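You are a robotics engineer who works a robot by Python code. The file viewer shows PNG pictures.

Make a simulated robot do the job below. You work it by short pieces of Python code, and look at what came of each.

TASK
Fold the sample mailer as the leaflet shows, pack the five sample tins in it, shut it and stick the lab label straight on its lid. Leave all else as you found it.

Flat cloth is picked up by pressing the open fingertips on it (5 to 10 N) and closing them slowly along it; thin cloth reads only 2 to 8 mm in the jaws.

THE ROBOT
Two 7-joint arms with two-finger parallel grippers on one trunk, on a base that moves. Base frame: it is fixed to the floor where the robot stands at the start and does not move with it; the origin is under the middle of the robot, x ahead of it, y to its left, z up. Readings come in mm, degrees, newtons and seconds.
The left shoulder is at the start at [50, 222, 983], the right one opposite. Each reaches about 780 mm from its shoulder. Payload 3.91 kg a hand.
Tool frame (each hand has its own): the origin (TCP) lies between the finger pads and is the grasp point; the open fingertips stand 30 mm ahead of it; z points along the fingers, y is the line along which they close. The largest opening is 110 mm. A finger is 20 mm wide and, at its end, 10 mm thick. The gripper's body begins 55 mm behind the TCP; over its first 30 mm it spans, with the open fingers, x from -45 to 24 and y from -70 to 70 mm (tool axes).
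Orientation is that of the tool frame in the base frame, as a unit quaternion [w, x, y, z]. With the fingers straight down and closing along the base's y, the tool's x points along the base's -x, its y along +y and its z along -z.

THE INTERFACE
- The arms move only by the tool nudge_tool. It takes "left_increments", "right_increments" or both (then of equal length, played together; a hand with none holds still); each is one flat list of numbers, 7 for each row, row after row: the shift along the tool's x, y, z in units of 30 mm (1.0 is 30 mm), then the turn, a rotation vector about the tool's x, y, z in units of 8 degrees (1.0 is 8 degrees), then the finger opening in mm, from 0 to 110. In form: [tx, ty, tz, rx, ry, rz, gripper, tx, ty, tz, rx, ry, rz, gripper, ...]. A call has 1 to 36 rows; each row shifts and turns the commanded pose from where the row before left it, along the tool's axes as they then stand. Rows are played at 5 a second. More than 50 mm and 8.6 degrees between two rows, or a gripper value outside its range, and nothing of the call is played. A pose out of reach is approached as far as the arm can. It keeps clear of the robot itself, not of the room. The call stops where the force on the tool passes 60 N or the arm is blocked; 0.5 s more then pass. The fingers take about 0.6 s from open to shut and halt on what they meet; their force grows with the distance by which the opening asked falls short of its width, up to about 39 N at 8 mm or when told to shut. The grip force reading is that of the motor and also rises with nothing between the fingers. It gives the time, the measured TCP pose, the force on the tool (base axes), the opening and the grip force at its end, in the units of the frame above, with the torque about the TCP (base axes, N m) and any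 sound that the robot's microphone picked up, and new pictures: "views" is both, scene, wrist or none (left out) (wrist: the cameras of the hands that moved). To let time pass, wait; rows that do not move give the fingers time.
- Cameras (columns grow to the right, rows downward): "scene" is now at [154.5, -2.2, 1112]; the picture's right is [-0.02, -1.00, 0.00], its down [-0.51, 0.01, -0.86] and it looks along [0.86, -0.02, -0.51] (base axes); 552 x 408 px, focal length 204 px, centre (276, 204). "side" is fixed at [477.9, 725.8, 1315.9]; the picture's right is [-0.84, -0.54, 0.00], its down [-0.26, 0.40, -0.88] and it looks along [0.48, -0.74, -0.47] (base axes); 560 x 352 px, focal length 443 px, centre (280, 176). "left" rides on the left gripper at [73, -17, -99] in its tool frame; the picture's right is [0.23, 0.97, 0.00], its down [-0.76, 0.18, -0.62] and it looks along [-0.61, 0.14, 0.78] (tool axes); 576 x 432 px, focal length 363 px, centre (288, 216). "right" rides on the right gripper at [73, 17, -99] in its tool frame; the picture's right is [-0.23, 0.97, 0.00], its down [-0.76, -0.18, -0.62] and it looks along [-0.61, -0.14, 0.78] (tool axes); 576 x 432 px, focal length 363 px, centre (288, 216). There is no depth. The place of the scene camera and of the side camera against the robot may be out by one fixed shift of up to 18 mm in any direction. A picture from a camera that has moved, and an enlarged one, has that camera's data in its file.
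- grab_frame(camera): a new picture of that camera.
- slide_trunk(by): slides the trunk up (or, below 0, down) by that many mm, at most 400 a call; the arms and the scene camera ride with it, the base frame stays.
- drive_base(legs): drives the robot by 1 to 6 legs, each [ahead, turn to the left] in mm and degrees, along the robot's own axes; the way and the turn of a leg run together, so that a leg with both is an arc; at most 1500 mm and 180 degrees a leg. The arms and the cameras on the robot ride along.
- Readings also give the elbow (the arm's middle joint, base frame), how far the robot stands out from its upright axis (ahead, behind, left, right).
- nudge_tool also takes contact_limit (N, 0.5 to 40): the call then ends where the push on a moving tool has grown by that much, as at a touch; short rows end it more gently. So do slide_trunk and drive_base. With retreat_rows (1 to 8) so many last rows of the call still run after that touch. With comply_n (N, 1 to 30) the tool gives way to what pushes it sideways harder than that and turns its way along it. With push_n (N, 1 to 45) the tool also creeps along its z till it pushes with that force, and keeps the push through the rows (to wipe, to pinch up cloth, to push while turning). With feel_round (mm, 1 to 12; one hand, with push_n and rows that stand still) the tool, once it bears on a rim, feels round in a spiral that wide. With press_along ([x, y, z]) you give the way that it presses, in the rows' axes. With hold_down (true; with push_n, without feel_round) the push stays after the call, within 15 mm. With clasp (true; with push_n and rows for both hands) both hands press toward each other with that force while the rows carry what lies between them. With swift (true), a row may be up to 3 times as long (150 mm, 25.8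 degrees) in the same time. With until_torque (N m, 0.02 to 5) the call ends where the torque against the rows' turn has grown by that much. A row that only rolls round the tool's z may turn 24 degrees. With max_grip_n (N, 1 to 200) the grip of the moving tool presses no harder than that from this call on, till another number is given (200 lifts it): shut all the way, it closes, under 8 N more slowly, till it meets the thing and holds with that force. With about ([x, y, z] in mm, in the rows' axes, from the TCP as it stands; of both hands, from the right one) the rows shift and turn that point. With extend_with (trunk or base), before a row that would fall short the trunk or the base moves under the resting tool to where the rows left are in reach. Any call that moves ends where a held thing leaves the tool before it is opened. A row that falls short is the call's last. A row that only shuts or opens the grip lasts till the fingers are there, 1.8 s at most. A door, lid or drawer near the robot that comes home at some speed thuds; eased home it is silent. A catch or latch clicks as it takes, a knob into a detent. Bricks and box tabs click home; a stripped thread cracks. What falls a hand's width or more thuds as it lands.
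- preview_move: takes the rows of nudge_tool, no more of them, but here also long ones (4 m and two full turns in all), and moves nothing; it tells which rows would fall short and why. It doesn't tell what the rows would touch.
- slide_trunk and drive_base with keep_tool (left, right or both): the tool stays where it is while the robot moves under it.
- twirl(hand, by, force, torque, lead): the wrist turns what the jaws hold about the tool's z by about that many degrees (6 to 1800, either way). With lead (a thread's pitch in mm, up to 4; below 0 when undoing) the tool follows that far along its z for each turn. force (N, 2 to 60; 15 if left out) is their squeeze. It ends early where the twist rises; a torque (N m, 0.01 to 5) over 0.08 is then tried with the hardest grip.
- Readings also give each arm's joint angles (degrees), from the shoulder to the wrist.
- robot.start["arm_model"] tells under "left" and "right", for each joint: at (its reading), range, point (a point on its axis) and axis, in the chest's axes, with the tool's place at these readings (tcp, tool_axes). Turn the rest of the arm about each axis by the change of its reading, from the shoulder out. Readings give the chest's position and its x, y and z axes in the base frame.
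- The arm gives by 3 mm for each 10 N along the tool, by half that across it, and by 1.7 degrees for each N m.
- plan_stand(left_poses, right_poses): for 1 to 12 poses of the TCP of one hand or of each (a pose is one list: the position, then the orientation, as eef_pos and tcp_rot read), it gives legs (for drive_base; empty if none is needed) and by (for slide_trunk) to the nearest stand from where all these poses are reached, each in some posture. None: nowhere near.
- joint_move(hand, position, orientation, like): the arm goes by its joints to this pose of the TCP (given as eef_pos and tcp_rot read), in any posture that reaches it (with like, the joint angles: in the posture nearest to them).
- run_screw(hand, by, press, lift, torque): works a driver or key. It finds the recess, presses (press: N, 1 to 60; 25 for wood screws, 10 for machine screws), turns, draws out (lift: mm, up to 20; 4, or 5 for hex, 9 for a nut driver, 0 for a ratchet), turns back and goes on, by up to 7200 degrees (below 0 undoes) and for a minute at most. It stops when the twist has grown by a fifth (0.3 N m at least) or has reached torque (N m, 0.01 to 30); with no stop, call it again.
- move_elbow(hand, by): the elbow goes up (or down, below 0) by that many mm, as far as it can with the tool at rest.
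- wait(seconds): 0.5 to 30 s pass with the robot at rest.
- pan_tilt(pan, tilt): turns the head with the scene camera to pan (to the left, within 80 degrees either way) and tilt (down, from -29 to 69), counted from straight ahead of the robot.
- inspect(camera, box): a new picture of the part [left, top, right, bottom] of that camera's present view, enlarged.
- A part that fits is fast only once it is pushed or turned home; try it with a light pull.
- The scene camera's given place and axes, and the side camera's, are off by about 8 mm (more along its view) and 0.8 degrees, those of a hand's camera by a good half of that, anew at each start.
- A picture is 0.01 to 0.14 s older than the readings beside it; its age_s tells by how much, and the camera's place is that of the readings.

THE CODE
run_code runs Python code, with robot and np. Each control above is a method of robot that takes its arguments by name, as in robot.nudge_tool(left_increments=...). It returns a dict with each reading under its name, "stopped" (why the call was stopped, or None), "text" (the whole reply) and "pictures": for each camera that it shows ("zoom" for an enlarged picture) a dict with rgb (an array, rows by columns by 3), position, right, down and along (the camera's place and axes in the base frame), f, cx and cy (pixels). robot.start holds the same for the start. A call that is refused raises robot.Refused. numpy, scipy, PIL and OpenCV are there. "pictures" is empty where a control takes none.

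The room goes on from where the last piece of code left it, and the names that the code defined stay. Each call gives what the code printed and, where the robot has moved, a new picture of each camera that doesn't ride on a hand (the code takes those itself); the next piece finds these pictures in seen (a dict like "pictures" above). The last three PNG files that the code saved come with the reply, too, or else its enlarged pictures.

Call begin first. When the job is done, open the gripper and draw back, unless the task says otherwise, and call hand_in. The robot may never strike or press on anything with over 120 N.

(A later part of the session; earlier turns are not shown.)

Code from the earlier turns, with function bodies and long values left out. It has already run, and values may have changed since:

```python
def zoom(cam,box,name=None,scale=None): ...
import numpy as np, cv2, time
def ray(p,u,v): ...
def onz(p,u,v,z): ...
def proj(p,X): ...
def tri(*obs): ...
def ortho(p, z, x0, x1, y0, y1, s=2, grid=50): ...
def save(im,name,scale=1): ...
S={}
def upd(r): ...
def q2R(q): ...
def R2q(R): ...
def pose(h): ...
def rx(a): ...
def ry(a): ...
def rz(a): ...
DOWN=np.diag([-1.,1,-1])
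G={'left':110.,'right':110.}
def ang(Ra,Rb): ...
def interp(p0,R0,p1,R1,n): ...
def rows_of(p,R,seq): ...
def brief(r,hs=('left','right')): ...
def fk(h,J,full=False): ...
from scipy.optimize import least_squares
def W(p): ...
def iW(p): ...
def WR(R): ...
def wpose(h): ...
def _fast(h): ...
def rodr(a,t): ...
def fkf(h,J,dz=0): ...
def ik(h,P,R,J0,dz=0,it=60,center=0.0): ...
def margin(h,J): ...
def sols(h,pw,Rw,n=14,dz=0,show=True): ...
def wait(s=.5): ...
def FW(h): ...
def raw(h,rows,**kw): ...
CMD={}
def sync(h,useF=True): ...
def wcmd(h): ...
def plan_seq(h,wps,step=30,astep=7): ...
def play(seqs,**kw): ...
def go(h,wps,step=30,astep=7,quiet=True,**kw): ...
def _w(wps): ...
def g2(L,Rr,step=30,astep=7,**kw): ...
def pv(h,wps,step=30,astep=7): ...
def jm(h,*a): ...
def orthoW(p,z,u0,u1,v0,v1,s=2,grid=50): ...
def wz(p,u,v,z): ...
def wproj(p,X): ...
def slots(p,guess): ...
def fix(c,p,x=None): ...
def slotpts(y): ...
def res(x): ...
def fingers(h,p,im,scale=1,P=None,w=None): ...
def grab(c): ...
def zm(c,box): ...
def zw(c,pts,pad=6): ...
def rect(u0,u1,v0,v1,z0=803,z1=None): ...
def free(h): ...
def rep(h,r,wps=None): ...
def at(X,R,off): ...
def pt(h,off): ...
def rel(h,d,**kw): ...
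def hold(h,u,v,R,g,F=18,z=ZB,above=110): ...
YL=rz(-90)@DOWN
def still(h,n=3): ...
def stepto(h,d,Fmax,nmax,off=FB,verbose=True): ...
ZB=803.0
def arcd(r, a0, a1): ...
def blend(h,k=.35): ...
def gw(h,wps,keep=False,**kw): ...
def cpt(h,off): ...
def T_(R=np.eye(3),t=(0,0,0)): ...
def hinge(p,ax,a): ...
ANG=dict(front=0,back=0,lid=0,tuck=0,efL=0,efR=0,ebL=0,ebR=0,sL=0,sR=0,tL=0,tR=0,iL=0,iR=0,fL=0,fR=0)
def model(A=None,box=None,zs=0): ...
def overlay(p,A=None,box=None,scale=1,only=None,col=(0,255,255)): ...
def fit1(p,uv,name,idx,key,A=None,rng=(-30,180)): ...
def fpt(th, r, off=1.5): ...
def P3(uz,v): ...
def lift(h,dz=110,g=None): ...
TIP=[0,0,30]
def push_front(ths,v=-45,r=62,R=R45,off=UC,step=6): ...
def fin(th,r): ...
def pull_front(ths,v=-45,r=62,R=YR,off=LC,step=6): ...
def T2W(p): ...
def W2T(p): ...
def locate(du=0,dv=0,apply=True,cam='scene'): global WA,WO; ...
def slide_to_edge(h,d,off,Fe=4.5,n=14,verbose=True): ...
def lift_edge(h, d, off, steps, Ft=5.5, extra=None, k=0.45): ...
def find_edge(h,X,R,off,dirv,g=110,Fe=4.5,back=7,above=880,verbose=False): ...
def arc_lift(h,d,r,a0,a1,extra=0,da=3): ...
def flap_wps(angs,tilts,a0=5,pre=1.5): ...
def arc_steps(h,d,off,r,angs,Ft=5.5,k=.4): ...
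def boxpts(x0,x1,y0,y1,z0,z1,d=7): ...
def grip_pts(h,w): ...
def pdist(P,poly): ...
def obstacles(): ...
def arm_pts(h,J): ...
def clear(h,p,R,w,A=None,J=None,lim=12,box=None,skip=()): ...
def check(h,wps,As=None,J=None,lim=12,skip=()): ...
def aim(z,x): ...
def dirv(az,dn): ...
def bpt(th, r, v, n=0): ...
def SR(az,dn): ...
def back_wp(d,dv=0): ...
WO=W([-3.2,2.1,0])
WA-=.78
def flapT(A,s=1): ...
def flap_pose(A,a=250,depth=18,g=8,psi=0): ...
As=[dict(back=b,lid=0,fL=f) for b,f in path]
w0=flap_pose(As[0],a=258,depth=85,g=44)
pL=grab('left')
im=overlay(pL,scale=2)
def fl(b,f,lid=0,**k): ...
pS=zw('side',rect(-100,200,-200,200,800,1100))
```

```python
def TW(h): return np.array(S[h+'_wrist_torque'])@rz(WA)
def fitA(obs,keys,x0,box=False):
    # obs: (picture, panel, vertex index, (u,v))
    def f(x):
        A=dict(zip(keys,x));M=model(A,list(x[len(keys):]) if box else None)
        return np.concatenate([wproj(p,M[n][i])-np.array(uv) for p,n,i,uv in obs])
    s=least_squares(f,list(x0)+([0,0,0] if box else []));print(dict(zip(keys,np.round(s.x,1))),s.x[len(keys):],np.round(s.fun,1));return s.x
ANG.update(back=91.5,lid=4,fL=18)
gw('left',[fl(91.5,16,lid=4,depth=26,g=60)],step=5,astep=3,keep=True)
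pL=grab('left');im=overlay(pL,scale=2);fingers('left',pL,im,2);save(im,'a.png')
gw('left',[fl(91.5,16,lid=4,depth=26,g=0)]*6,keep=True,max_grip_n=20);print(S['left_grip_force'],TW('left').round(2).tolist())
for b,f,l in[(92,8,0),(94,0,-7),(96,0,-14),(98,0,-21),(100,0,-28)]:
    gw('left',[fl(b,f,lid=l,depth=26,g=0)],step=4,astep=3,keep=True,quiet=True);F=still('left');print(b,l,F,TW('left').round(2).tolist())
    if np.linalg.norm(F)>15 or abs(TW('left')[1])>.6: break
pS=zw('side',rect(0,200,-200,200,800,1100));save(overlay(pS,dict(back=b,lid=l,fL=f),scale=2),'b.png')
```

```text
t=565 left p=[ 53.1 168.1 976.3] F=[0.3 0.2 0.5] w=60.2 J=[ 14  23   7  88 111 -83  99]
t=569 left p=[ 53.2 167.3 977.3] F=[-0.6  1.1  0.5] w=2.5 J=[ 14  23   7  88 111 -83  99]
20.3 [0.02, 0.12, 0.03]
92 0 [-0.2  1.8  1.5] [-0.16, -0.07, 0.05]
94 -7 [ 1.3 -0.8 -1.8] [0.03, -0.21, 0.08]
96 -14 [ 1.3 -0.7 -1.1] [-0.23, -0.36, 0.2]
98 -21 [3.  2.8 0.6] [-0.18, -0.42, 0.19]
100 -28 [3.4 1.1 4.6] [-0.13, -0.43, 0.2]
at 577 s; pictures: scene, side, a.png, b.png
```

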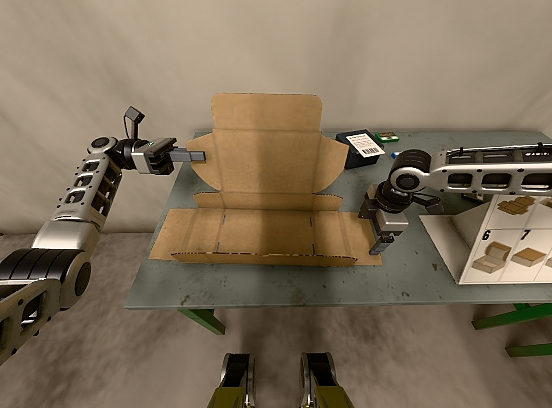

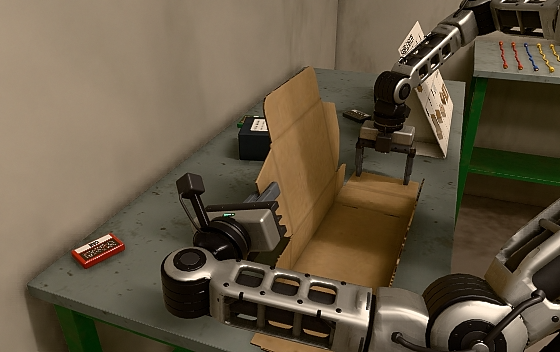

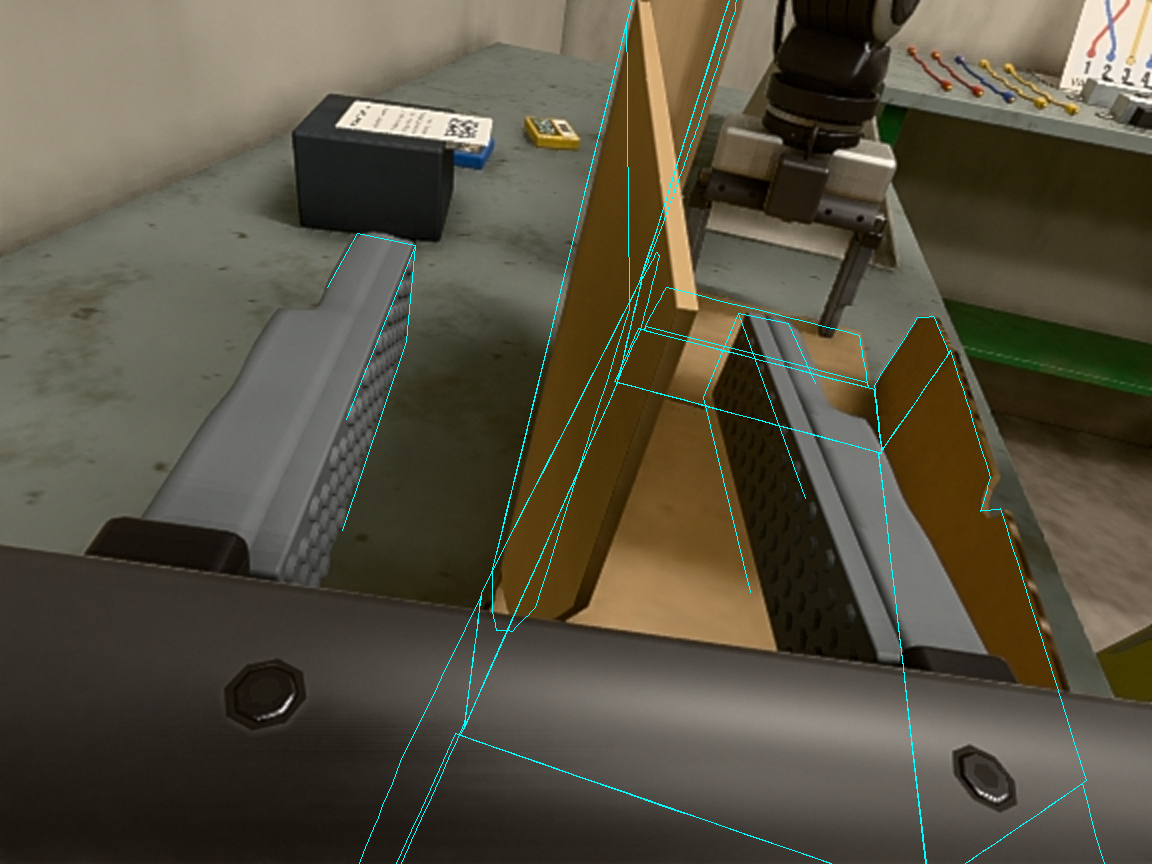

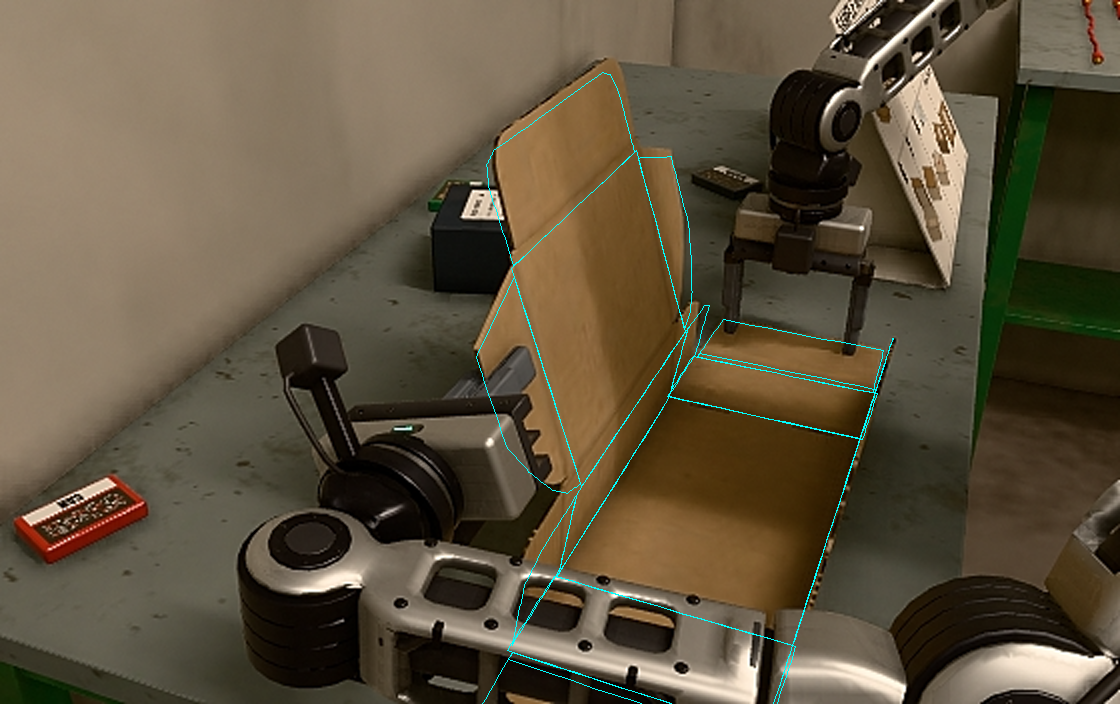

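```python
gw('left',[fl(100,-10,lid=-30,depth=26,g=0),fl(100,-20,lid=-32,depth=26,g=0)],step=4,astep=3,keep=True);print(TW('left').round(2).tolist())
wait(3)
gw('left',[fl(96,-8,lid=-22,depth=26,g=0),fl(93,-3,lid=-14,depth=26,g=0)],step=4,astep=3,keep=True);print(TW('left').round(2).tolist())
gw('left',[fl(93,-3,lid=-14,depth=26,g=60)]*4,keep=True,max_grip_n=200,quiet=True)
gw('left',[fl(93,-3,lid=-14,depth=110,g=60)],step=15)
wait(6)
pS=zw('side',rect(0,200,-200,200,800,1100));save(overlay(pS,dict(back=91,lid=-10,fL=0),scale=2),'b.png')
pL=grab('left');save(overlay(pL,dict(back=91,lid=-10,fL=0),scale=2),'a.png')
```

```text
t=579 left p=[116.8 169.1 969.2] F=[3.1 0.3 3.1] w=2.8 J=[  60   20  -32   14  126 -116   93] ERR [-7.7  1.5  6.5] AERR 8.1
   TEXT: left hand out of reach, approached as far as the arm can: row 6 (row 6: joint 6 at its end (1 is at the shoulder); short by 4.0 mm and 3.0 degrees)
[-0.23, -0.3, 0.2]
t=583 left p=[ 99.1 170.8 975.1] F=[ 0.9 -1.1  3.7] w=2.7 J=[ 43  34 -32  53 135 -94  97]
[-0.2, -0.08, 0.07]
t=586 left p=[102.3 256.  974.9] F=[-0.5  0.6  0. ] w=60.2 J=[  54   34  -32   29  132 -111   90] ERR [-1.7  1.2 -0.2]
at 592 s; pictures: scene, side, b.png, a.png
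```

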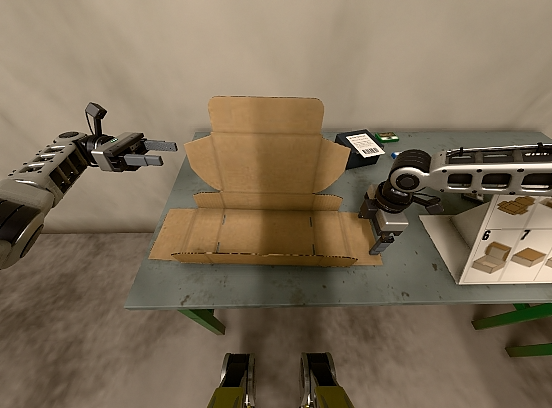

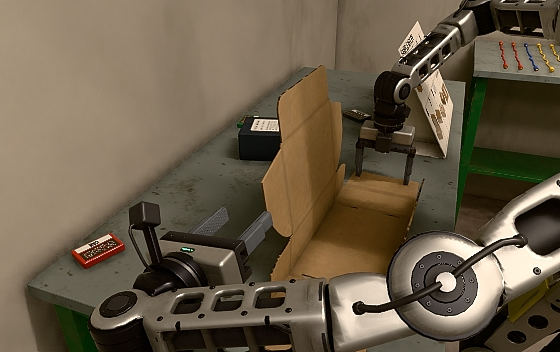

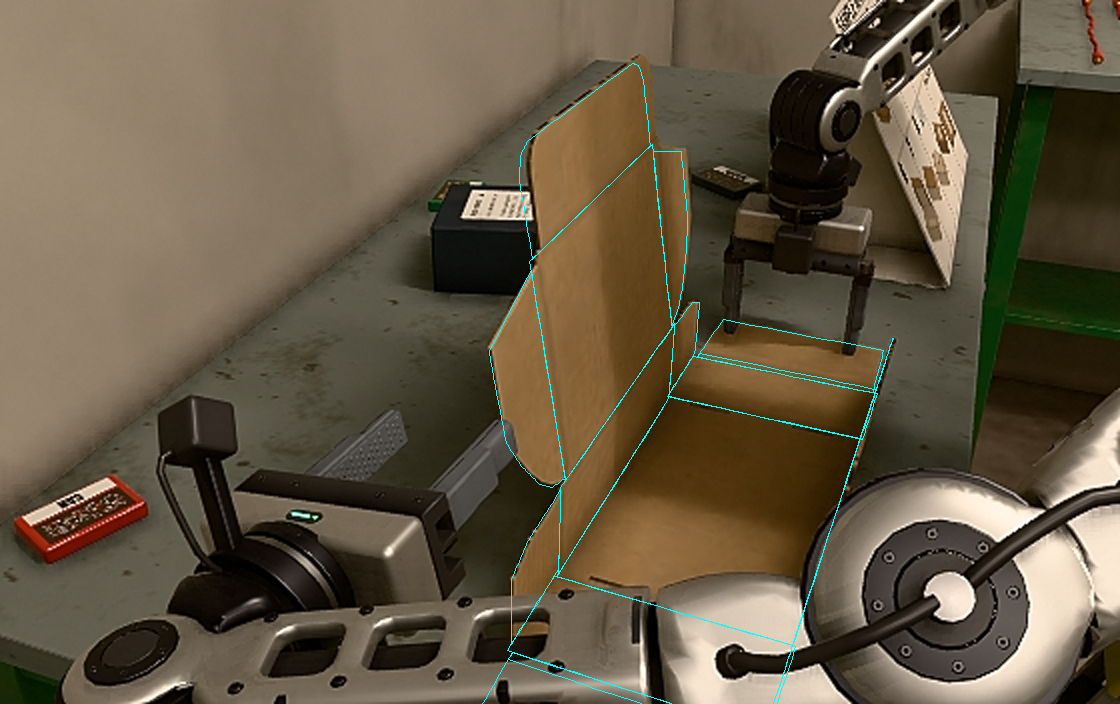

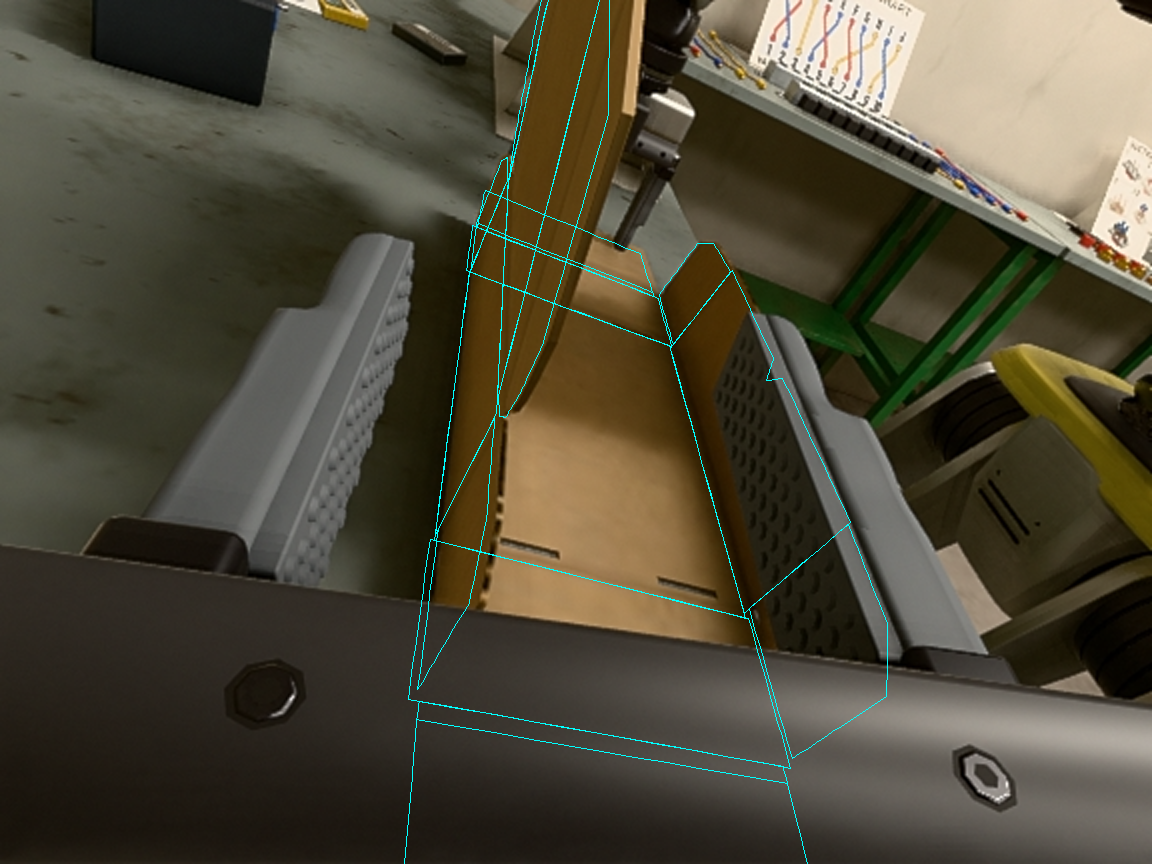

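```python
ANG.update(back=92,lid=-9,fL=0)
RL20=ry(-20)@YL;UCL=[0,8,29]
def pushF(h,ths,v,R,off,r=62,step=6):
    gw(h,[(at(P3(fpt(t,r),v),R,off),R) for t in ths],keep=True,step=step,quiet=True)
    F=still(h);X=pt(h,off);print(ths[-1],F,X,'ang %.1f'%np.degrees(np.arctan2(X[2]-801.5,-81-X[0])))
w=[([20,290,1000],SR(-85,35),0),([-100,200,990],ry(-10)@rx(-15)@YL,0),(at([-120,50,910],RL20,TIP),RL20,0)]
check('left',w);pv('left',w)
gw('left',w);gw('left',[(at([-115,50,860],RL20,TIP),RL20,0)])
pushF('left',[72,80,90,100,110,120,128,135],50,RL20,UCL)
wait(3.5)
pushF('left',[125,115,105,95,85,72],50,RL20,UCL)
gw('left',[(at([-120,50,910],RL20,TIP),RL20,0),([-150,200,1000],YL,0)]);wait(10)
pC=zw('scene',rect(-110,100,-210,210,800,880));save(overlay(pC,dict(front=90),scale=2),'b.png')
```

```text
0 [  20  290 1000] J [ 32  65 -25  86 122 -87 102]  []
1 [-100  200  990] J [-59 103  18 144 164  15 172] IKERR 92 66 []
2 [-130.   50.  938.] J [-66 102  18 144 164  26 172] IKERR 101 54 []
left hand would fall short: row 8, 9, 10, 11, 12, 13 (row 8: joint 5, 7 at its end (1 is at the shoulder); short by 15.0 mm and 18.0 degrees; the last pose is in reach with the trunk moved by 50.0 mm; with extend_with the robot looks for a place from which the rows are in reach)
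Traceback (most recent call last):
  File "code32", line 8, in gw
    return _gw(h,wps,**kw)
  File "code14", line 4, in gw
    r=go(h,[(None if w[0] is None else W(w[0]),None if len(w)<2 or w[1] is None else WR(w[1]),w[2] if len(w)>2 else None) for w in wps],quiet=True,**kw)
  File "code22", line 32, in go
    return play({h:plan_seq(h,wps,step,astep)},**kw)
  File "code22", line 25, in play
    r=upd(robot.nudge_tool(**args,**kw))
          ~~~~~~~~~~~~~~~~^^^^^^^^^^^^^
Refused: row 1 steps farther than a row can; nothing moved
at 597 s; pictures: scene, side
```

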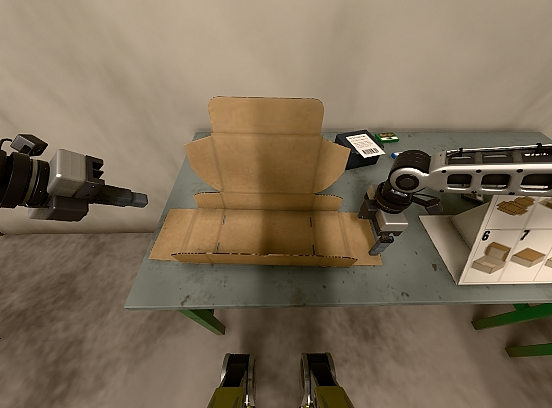

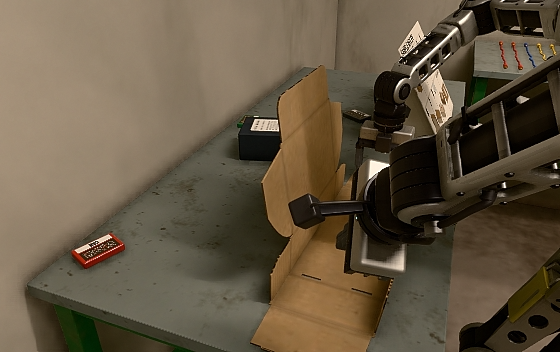

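```python
sync('left',False);print(wpose('left'),S['left_joint angles'],iW(S['left_elbow']))
class Short(Exception): pass
def play(seqs,guard=True,**kw):
    n=max(len(s) for s in seqs.values())
    seqs={h:list(s)+[s[-1]]*(n-len(s)) for h,s in seqs.items()}
    for i in range(0,n,36):
        args={h+'_increments':rows_of(*CMD[h],s[i:i+36]) for h,s in seqs.items()}
        big=any(np.linalg.norm(s[min(n,i+36)-1][0]-CMD[h][0])>12 or ang(s[min(n,i+36)-1][1],CMD[h][1])>6 or len(s)>8 for h,s in seqs.items())
        if guard and big:
            t=robot.preview_move(**args)['text']
            if 'every row is in reach' not in t: raise Short(t)
        r=upd(robot.nudge_tool(**args,**kw))
        bad=False
        for h,s in seqs.items():
            last=s[i:i+36][-1]; G[h]=last[2]; CMD[h]=(last[0],last[1])
            if r.get('stopped') or 'push_n' in kw or 'comply_n' in kw or 'short' in r['text']: sync(h)
        if r.get('stopped'): break
        if guard and 'short by' in r['text']:
            raise Short([l for l in r['text'].split('\n') if 'short by' in l])
    return r
sols('left',[-100,220,1000],YL,n=16);sols('left',[-100,220,1000],DOWN,n=16);
```

```text
(array([-48.6, 239. , 993.3]), array([[ 0.9,  0.2,  0.4],
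       [ 0.4, -0.8, -0.5],
       [ 0.2,  0.6, -0.8]])) [-11.1, 124.2, -18.9, 130.9, 162.4, -12.7, 173.6] [-313.6  429.4 1335.8]
left [-28. 128.  21. 135. -73.  58. 145.] m=9 elbow [-258.  411. 1338.] 
left [-33. 123.  27. 135. 103. -64. -33.] m=9 elbow [-260.  428. 1311.] 
left [-33. 123.  27. 135. 103. -64.  57.] m=9 elbow [-260.  428. 1311.] 
left [  91.   73.  -89.  135.  -88.   92. -120.] m=9 elbow [-259.  461. 1182.] 
left [ -33.  123.   27.  135.  -77.   64. -123.] m=9 elbow [-260.  427. 1312.]
at 597 s; pictures: none, as the robot has not moved
```

```python
gw('left',[([20,290,1000],SR(-85,35),0)])
```

```text
t=600 left p=[  20.8  290.9 1000.8] F=[ 0.1  0.8 -0.8] w=0.0 J=[ 29  62 -18  86 118 -90 103]
at 600 s; pictures: scene, side
```

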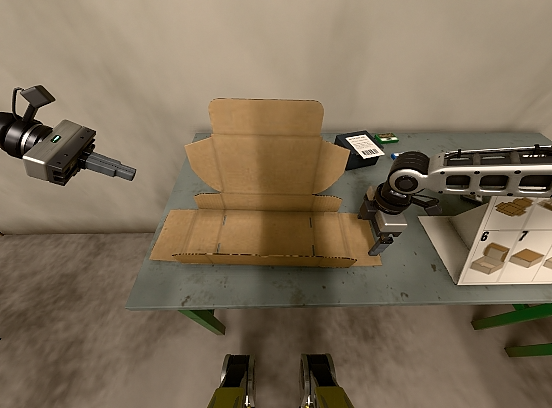

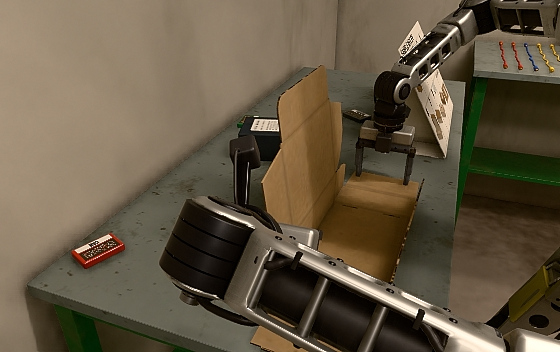

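```python
w=[([10,280,1010],aim(dirv(-85,50),[-1,0,0]),0),([-20,240,1010],DOWN,0),([-60,170,990],YL,0),(at([-120,50,910],RL20,TIP),RL20,0)]
check('left',w);pv('left',w)
```

```text
0 [  10  280 1010] J [ 37  68 -27  96 110 -88  19]  []
1 [ -20  240 1010] J [ 80  65 -75 116  89 -97  49]  []
2 [-60 170 990] J [ 89  58 -89 127  89 -90 -23]  []
3 [-130.   50.  938.] J [  89   29 -108  144   56  -89   27]  []
every row is in reach
at 600 s; pictures: scene, side
```

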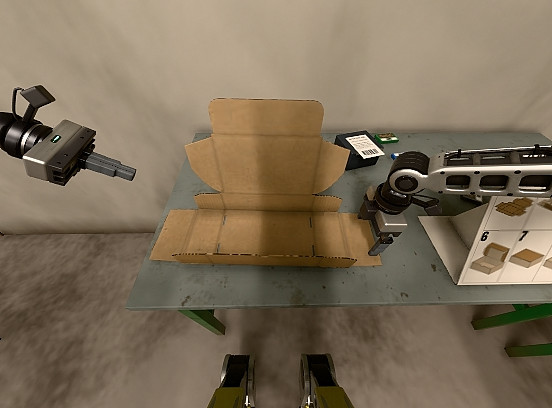

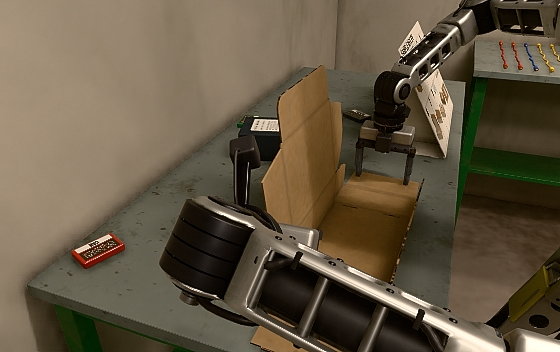

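```python
RL20=ry(-6)@YL
w[-1]=(at([-120,40,910],RL20,TIP),RL20,0)
gw('left',w);gw('left',[(at([-113,40,860],RL20,TIP),RL20,0)])
pushF('left',[72,80,90,100,110,120,128,135],40,RL20,UCL)
wait(3.5)
pushF('left',[125,115,105,95,85,72],40,RL20,UCL)
gw('left',[(at([-113,40,910],RL20,TIP),RL20,0),([-60,270,990],YL,0)]);wait(10)
pC=zw('scene',rect(-110,100,-210,210,800,880));save(overlay(pC,dict(front=90),scale=2),'b.png')
```

```text
t=609 left p=[-122.2   40.8  940.1] F=[-0.7  0.4  0.8] w=0.0 J=[  69   31  -83  135   68 -100    8]
t=610 left p=[-115.2   39.   890.3] F=[ 0.3  1.4 -0.3] w=0.0 J=[ 64  32 -89 131  59 -95   5]
135 [-3.2  1.1  2. ] [-39.4  40.9 849.1] ang 131.1
72 [-0.4 -0.1 -0.1] [-99.   40.5 862.4] ang 73.6
t=624 left p=[-61.5 272.1 990.4] F=[-0.4  0.1 -0.4] w=0.0 J=[ 71  75 -70 124  87 -94 -44] ERR [-1.5  2.1  0.4]
at 634 s; pictures: scene, side, b.png
```

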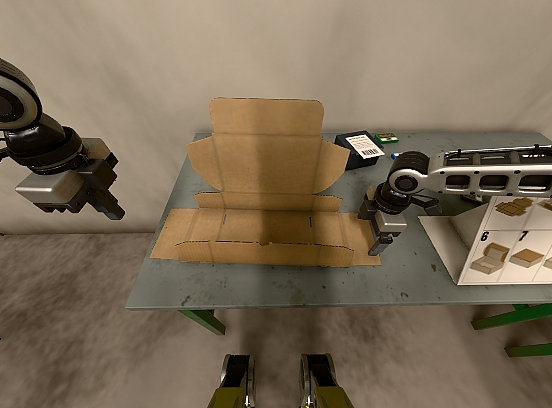

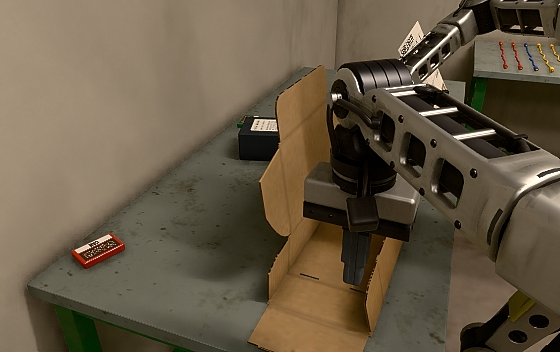

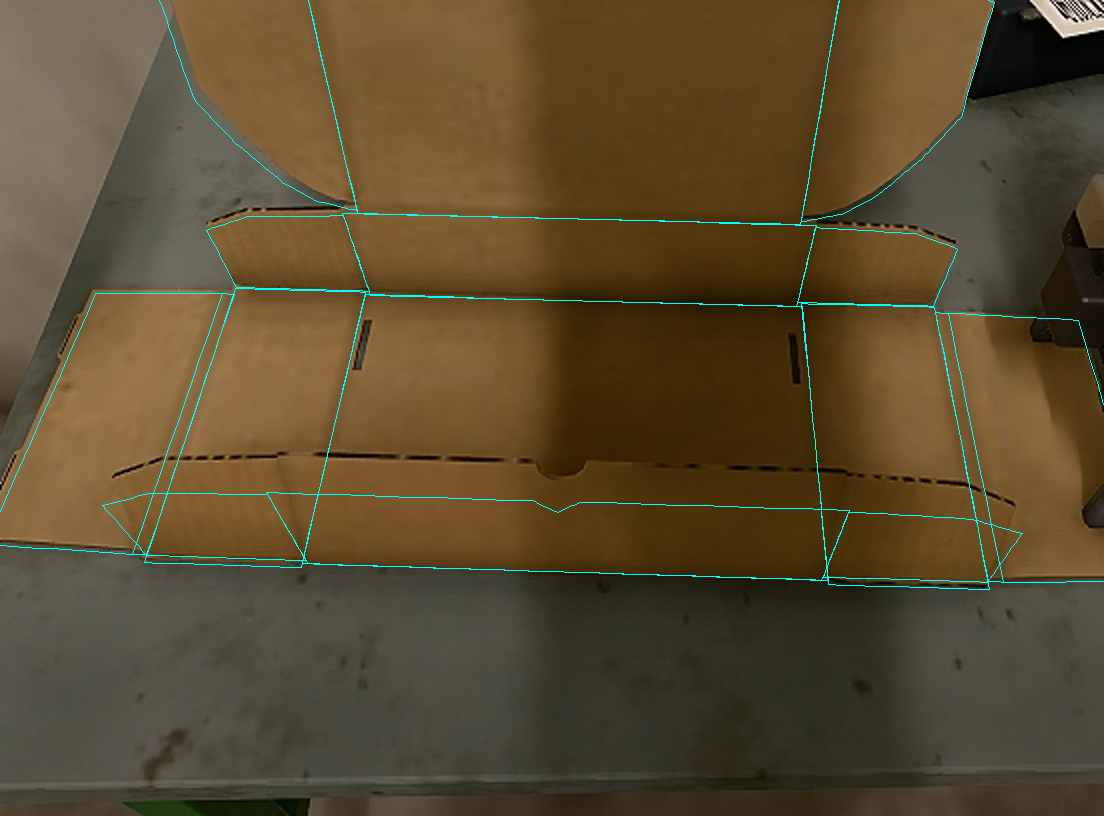

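```python
LCL=[0,-8,29]
def pullF(h,ths,v,R,off,r=62,step=5):
    gw(h,[(at(P3(fin(t,r),v),R,off),R) for t in ths],keep=True,step=step,quiet=True)
    F=still(h);X=pt(h,off);print(ths[-1],F,X,'ang %.1f'%np.degrees(np.arctan2(X[2]-801.5,-81-X[0])))
gw('left',[([-50,200,960],YL,0),(at([-35,50,905],YL,TIP),YL,0),(at([-35,50,862],YL,TIP),YL,0)])
pullF('left',[108,100,92,86,81],50,YL,LCL);wait(1)
pullF('left',[90,100,115],50,YL,LCL)
gw('left',[(at([-35,50,905],YL,TIP),YL,0),([-40,280,980],YL,0)]);wait(10)
pC=zw('scene',rect(-110,100,-210,210,800,880));save(overlay(pC,dict(front=90),scale=2),'b.png')
```

```text
t=637 left p=[-36.6  50.6 894.1] F=[-0.  -0.2  0.3] w=0.0 J=[ 67  32 -83 112  70 -92 -13] ERR [-1.6  0.6  2.1]
81 [ 0.8 -0.8  0.4] [-88.7  48.9 864.3] ang 83.0
115 [-0.2  0.   0. ] [-52.2  49.9 856.8] ang 117.5
t=646 left p=[-40.3 279.8 981.1] F=[ 0.3  0.3 -0.6] w=0.0 J=[ 70  73 -70 119  86 -93 -47]
at 656 s; pictures: scene, side, b.png
```

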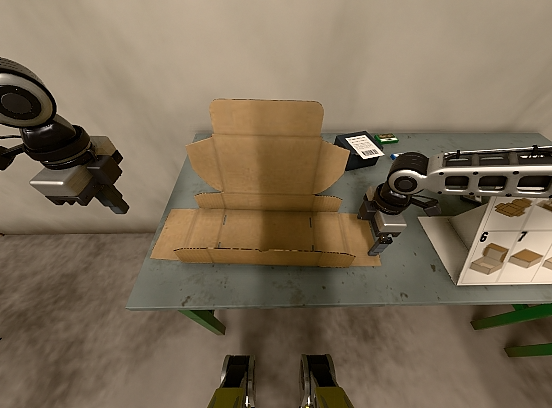

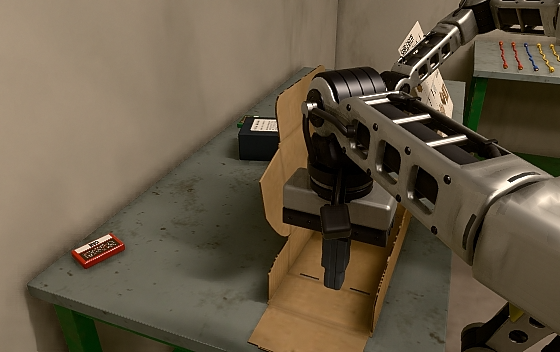

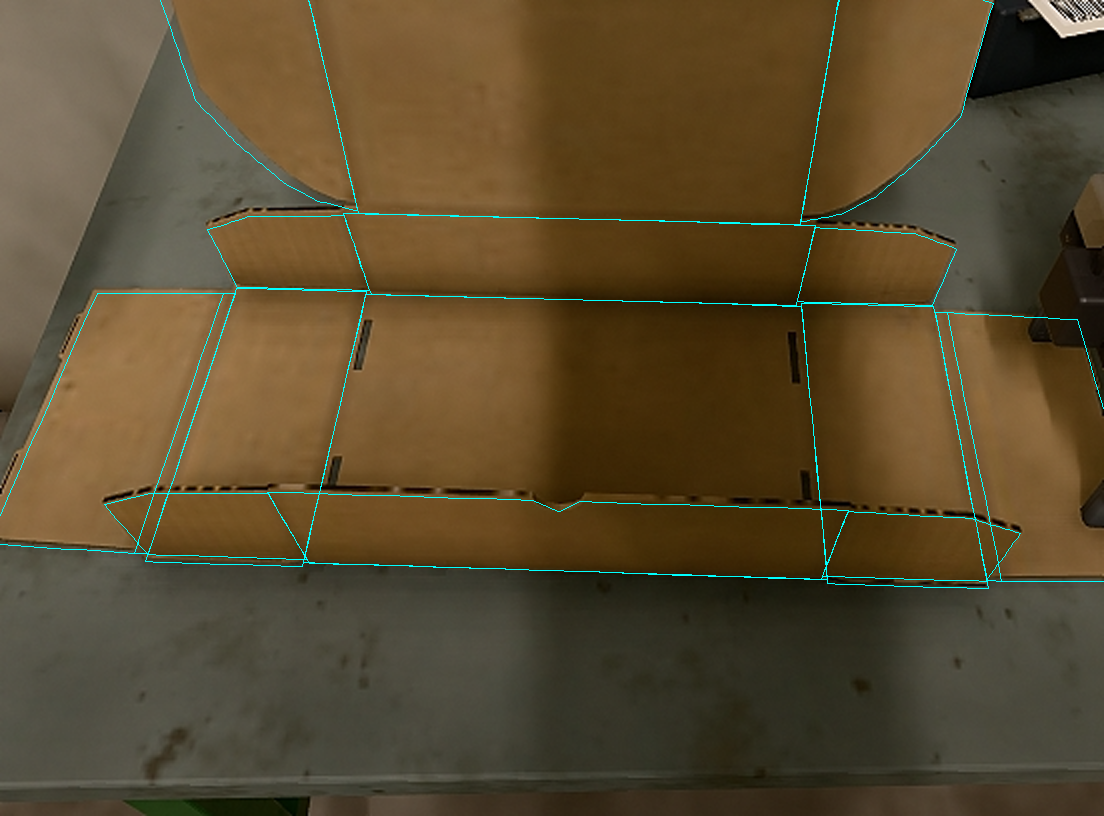

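```python
ANG.update(front=91,back=90.5,lid=-8,fL=3)
def frames(A=None):
    a=dict(ANG);a.update(A or {});B=T_(t=[0,0,801.5]);o={'floor':B}
    o['front']=B@hinge([-81,0,0],[0,1,0],a['front']);o['back']=B@hinge([81,0,0],[0,-1,0],a['back'])
    o['lid']=o['back']@hinge([155,0,0],[0,-1,0],a['lid']);o['tuck']=o['lid']@hinge([312,0,0],[0,-1,0],a['tuck'])
    for n,s in(('L',1),('R',-1)):
        o['ef'+n]=o['front']@hinge([0,s*123,0],[s,0,0],a['ef'+n]);o['eb'+n]=o['back']@hinge([0,s*123,0],[s,0,0],a['eb'+n])
        o['s'+n]=B@hinge([0,s*126,0],[s,0,0],a['s'+n]);o['t'+n]=o['s'+n]@hinge([0,s*202,0],[s,0,0],a['t'+n]);o['i'+n]=o['t'+n]@hinge([0,s*209,0],[s,0,0],a['i'+n])
        o['f'+n]=o['lid']@hinge([0,s*115,0],[s,0,0],a['f'+n])
    return o
def fing_pts(w):
    P=[]
    for s in(1,-1):
        for b in[(-10,10,0,5,-55,30),(-9,9,0,8,-55,28.5),(-9,9,0,9.5,-55,24),(-10,10,0,15,-55,3)]:
            Q=boxpts(*b,d=2.5);Q[:,1]=s*(Q[:,1]+w/2);P.append(Q)
    return np.vstack(P)
FP0=fing_pts(0)
def touch(name,A,xy,R,side=-1,gap=0,w=0):
    # tip centre over blank point xy of the panel, on its outer (-1) or inner (+1) face
    T=frames(A)[name];n=T[:3,2]*side;X=T[:3,:3]@[xy[0],xy[1],0]+T[:3,3]
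    p=at(X,R,TIP);P=(FP0 if w==0 else fing_pts(w))@R.T+p
    d=(P-X)@n;poly=model(A,[0,0,0])[name];ins=pdist(P-np.outer(d,n),poly)<.5
    return (p+n*(1.5+gap-d[ins].min()),R,w)
def MR(az,dn,s): return SR(az*s,dn)
def ear_path(s,which,es,gap=0):
    n=('ef' if which=='f' else 'eb')+('L' if s>0 else 'R');out=[];As=[]
    for e in es:
        if which=='f': R=MR(np.interp(e,[0,60,140],[-68,-75,-92]),48,s);xy=(-81-38,s*(123+56))
        else: R=MR(np.interp(e,[0,50,140],[-93,-88,-55]),np.interp(e,[0,60,140],[30,33,45]),s);xy=(81+38,s*(123+56))
        out.append(touch(n,{n:e},xy,R,gap=gap));As.append({n:e})
    return out,As
w=[([-20,250,1000],DOWN,0),([10,280,1010],aim(dirv(-85,50),[-1,0,0]),0),([20,270,980],SR(-85,40),0)]
J=check('left',w)
w2,As=ear_path(1,'b',[0,20,45,70,90,115,138]);J=check('left',w2,As,J)
w3,As=ear_path(1,'f',[0,20,45,70,90,115,138]);J=check('left',w3,[dict(a,ebL=92) for a in As],J)
```

```text
0 [ -20  250 1000] J [ 84  66 -82 116  89 -94  47]  []
1 [  10  280 1010] J [ 67  76 -68  96 123 -76  13]  []
2 [ 20 270 980] J [ 55  73 -62  90 130 -73  98]  []
0 [ 93. 205. 855.] J [ 46  38 -47  49 117 -86  78]  ['fing-ebL 0']
1 [ 71. 205. 855.] J [ 38  41 -39  61 112 -83  84]  ['fing-ebL -1']
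2 [ 47. 195. 855.] J [ 29  44 -34  73 110 -78  90]  ['fing-ebL -1']
3 [ 27. 175. 856.] J [ 20  48 -29  88 105 -67 102]  ['fing-ebL -1']
4 [ 18. 155. 857.] J [ 16  50 -30  99  96 -57 116]  ['fing-ebL -1', 'body-efL 9']
5 [ 17. 127. 859.] J [ 12  46 -29 108  77 -54 137]  ['fing-ebL -0', 'body-efL -1']
6 [ 24. 105. 860.] J [  5  24 -12 112  53 -73 144]  ['fing-ebL -1', 'body-front 5', 'body-efL 0']
0 [-99. 198. 862.] J [-22  44   7 124  77 -72 125]  ['fing-efL -1']
1 [-78. 198. 862.] J [-15  49   1 120  80 -69 125]  ['fing-efL -1']
2 [-54. 189. 861.] J [ -5  51  -9 115  83 -68 124]  ['fing-efL -1']
3 [-35. 171. 861.] J [  5  51 -19 111  84 -68 124]  ['fing-efL -0']
4 [-27. 152. 861.] J [ 12  51 -26 109  85 -69 122]  ['fing-efL -1']
5 [-26. 129. 861.] J [ 19  49 -34 107  86 -69 121]  ['fing-efL -1']
6 [-34. 109. 861.] J [ 23  49 -40 107  87 -69 120]  ['fing-efL -1']
at 656 s; pictures: none, as the robot has not moved
```

```python
def ear_path(s,which,es,gap=0):
    n=('ef' if which=='f' else 'eb')+('L' if s>0 else 'R');out=[];As=[]
    for e in es:
        if which=='f': R=rz(-70*s)@DOWN;xy=(-81-42,s*(123+56))
        else: R=aim(dirv(s*np.interp(e,[0,50,140],[-92,-86,-72]),np.interp(e,[0,60,140],[33,38,50])),[-1,0,0]);xy=(81+38,s*(123+56))
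        out.append(touch(n,{n:e},xy,R,gap=gap));As.append({n:e})
    return out,As
w3,As=ear_path(1,'f',[0,20,45,70,90,115,138]);J=check('left',w3,As)
w2,As=ear_path(1,'b',[0,20,45,70,90,115,138]);J=check('left',w2,[dict(a,efL=92) for a in As],J)
def run_ear(h,s,which,emax=138,dwell=3,e0=0,back_to=70):
    w,_=ear_path(s,which,[e0],gap=10);st=w[0]
    pre=st[0]+([0,0,75] if which=='f' else -st[1][:,2]*55)
    gw(h,[(pre,st[1],0)],quiet=True);gw(h,[st],step=15)
    es=list(np.arange(e0,emax-4,8))+[emax]
    w,_=ear_path(s,which,es);gw(h,w,keep=True,step=9,astep=4)
    wait(dwell);print('  F',FW(h))
    w,_=ear_path(s,which,list(np.arange(emax-10,back_to-1,-10)));gw(h,w,keep=True,step=12,astep=4,quiet=True)
    p,R=wcmd(h);gw(h,[(p+([0,10*s,70] if which=='f' else -R[:,2]*70),R)],quiet=True)
gw('left',[([-100,220,970],rz(-70)@DOWN,0)])
run_ear('left',1,'f')
gw('left',[([-40,290,980],rz(-40)@DOWN,0)],quiet=True);wait(5)
pC=zw('scene',rect(-110,100,-210,210,800,880));save(overlay(pC,dict(efL=90),scale=2),'b.png')
```

```text
0 [-99. 179. 874.] J [ 60  61 -85 130  66 -83  -3]  ['fing-efL -0']
1 [-77. 181. 873.] J [ 63  60 -86 125  68 -82  -5]  ['fing-efL -1']
2 [-50. 172. 873.] J [ 66  55 -87 119  70 -82  -7]  ['fing-efL -1']
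3 [-32. 153. 873.] J [ 69  50 -89 115  71 -82  -6]  ['fing-efL -0']
4 [-24. 139. 873.] J [ 70  47 -90 113  72 -82  -5]  ['fing-efL -0']
5 [-21. 117. 872.] J [ 71  43 -92 111  72 -82  -2]  ['fing-efL 0']
6 [-29.  94. 873.] J [ 72  39 -93 112  72 -82   3]  ['fing-efL -1']
0 [ 93. 204. 856.] J [ 47  40 -51  53 118 -82  -9]  ['fing-ebL -0']
1 [ 72. 204. 856.] J [ 38  43 -42  65 111 -79  -3]  ['fing-ebL -1']
2 [ 47. 194. 857.] J [ 30  47 -36  78 107 -74   3]  ['fing-ebL -1']
3 [ 28. 174. 858.] J [ 24  49 -34  90 101 -68  11]  ['fing-ebL -1']
4 [ 21. 151. 859.] J [ 23  50 -36  97  95 -64  19]  ['fing-ebL -1']
5 [ 21. 127. 861.] J [ 26  49 -40 102  86 -61  28]  ['fing-ebL -1', 'wrist-fL 12']
6 [ 29. 107. 862.] J [ 30  47 -45 103  78 -60  36]  ['fing-ebL -1', 'wrist-fL 5']
t=658 left p=[-99.7 218.1 969.8] F=[ 0.   0.1 -0.8] w=0.0 J=[ 67  71 -71 135  83 -93 -10]
t=660 left p=[-108.7  178.1  874.6] F=[ 0.9 -0.2  0.2] w=0.0 J=[ 59  62 -84 132  65 -84  -2]
t=665 left p=[-29.1  94.2 873.7] F=[-1.5  0.3  1.5] w=0.0 J=[ 64  39 -83 112  68 -88   0]
  F [-0.8 -0.6  1.1]
at 677 s; pictures: scene, side, b.png
```

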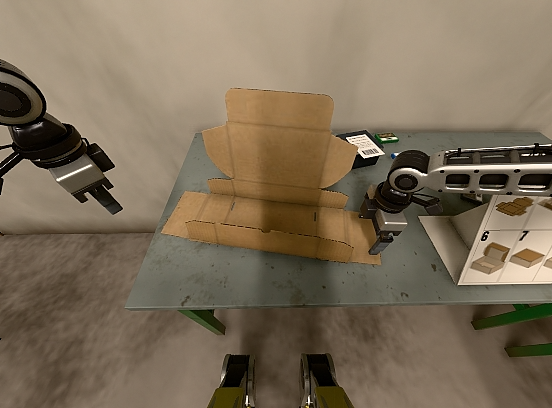

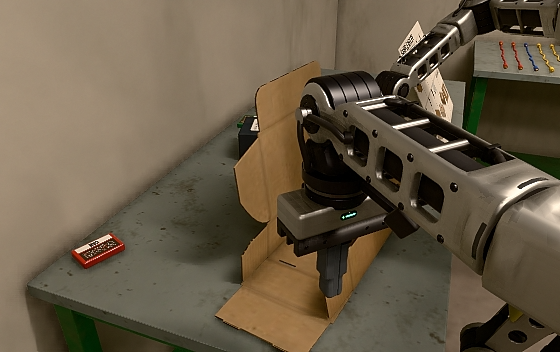

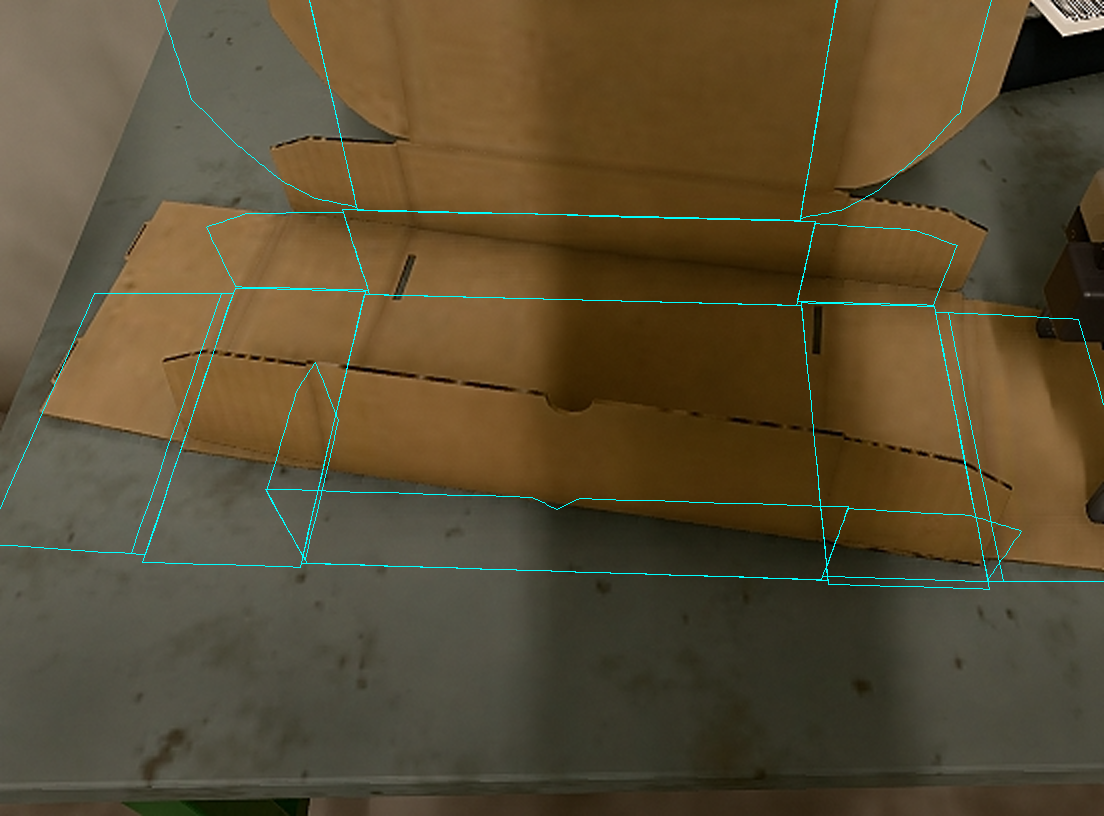

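```python
print(FW('right'),TW('right').round(2).tolist(),wpose('right')[0],np.round(wpose('right')[1],3).tolist())
p=zw('scene',rect(-110,160,-300,300));save(orthoW(p,ZB,-160,200,-320,320,s=1.7,grid=50),'a.png')
save(grab('right')['rgb'],'b.png',1.5)
save(zoom('left',[0,0,576,330])['rgb'],'c.png',1.5)
```

```text
[ 0.9 -7.3 28.2] [-0.15, 0.19, -0.37] [   9.6 -265.9  833.5] [[-0.004, -1.0, 0.001], [-1.0, 0.004, -0.007], [0.007, -0.001, -1.0]]
at 677 s; pictures: a.png, b.png, c.png
```

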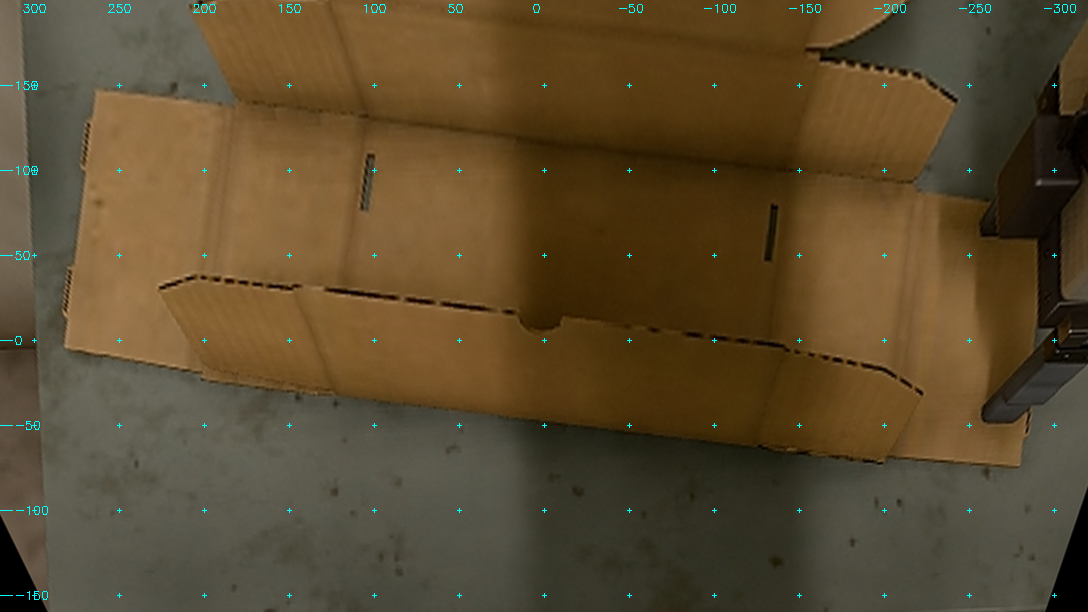

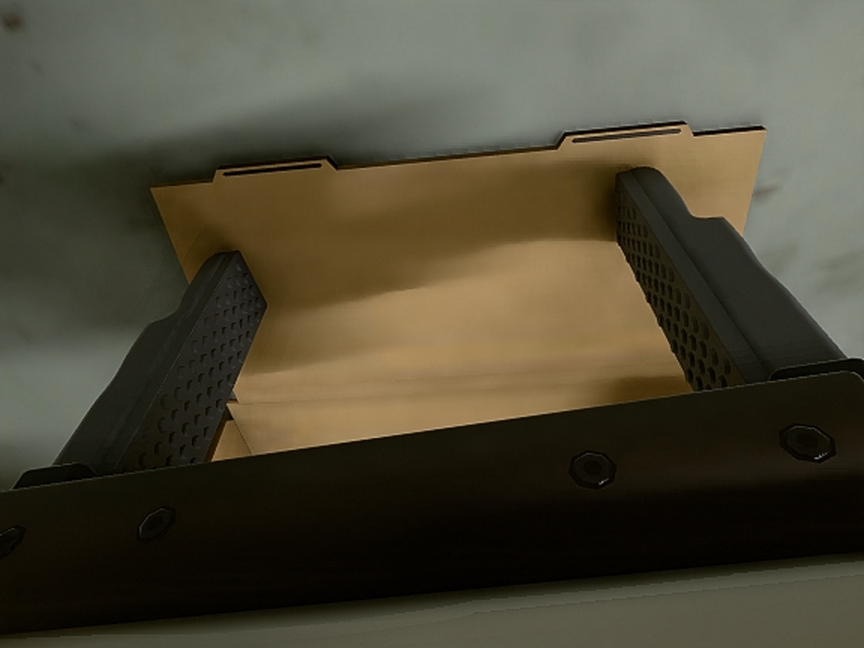

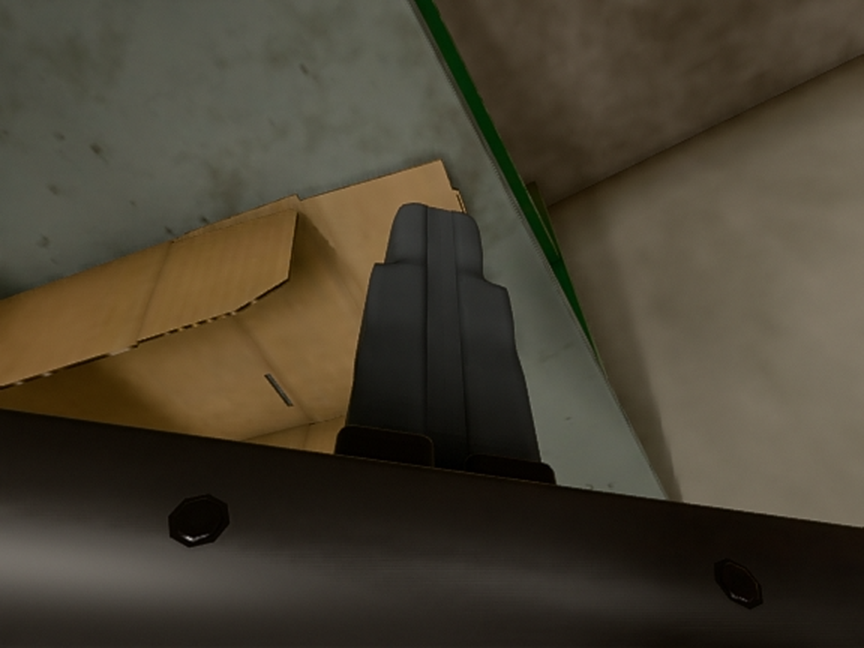

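```python
def reframe(du,dv,da):
    global WO,WA
    WO=W([du,dv,0]);WA+=da
a,b=np.array([93,104.]),np.array([63,-133.5]);d=a-b;an=np.degrees(np.arctan2(-d[0],d[1]));c=(a+b)/2-(rz(an)@[43.3,0,0])[:2]
reframe(c[0],c[1],an);locate()
ANG['front']=105
print(WA,iW(S['chest position']))
gw('left',[([-50,200,960],YL,0),(at([-33,50,905],YL,TIP),YL,0),(at([-33,50,862],YL,TIP),YL,0)])
pullF('left',[108,100,92,86,80],50,YL,LCL);wait(1)
pullF('left',[90,100,115],50,YL,LCL)
gw('left',[(at([-35,50,905],YL,TIP),YL,0),([-40,280,980],YL,0)])
lift('right',120);wait(3)
locate()
pC=zw('scene',rect(-110,100,-210,210,800,880));save(overlay(pC,dict(front=90),scale=2),'b.png')
```

```text
{'BL': ([43.0, 119.7], 33.75), 'BR': ([43.4, -119.6], 34.0)}
box at [-0.1  0.   0. ] 0.09 deg
1.211127334741938 [-427.9  -88.3 1180.7]
t=681 left p=[-36.8  49.8 890.8] F=[ 0.2  0.6 -0.7] w=0.0 J=[ 68  28 -83 102  71 -91 -27] ERR [-3.8 -0.2 -1.2]
80 [ 1.6 -0.9  0.3] [-90.5  51.6 861.4] ang 81.0
115 [-0.7 -0.3 -0.9] [-52.6  49.9 854.4] ang 118.2
t=692 left p=[-39.4 281.8 978.5] F=[ 0.2 -0.5  0.9] w=0.0 J=[ 75  61 -74 102  84 -95 -59] ERR [ 0.6  1.8 -1.5]
{'BL': ([41.2, 120.5], 34.0), 'BR': ([42.0, -118.8], 33.75)}
box at [-1.7  0.7  0. ] 0.21 deg
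at 697 s; pictures: scene, side, b.png
```

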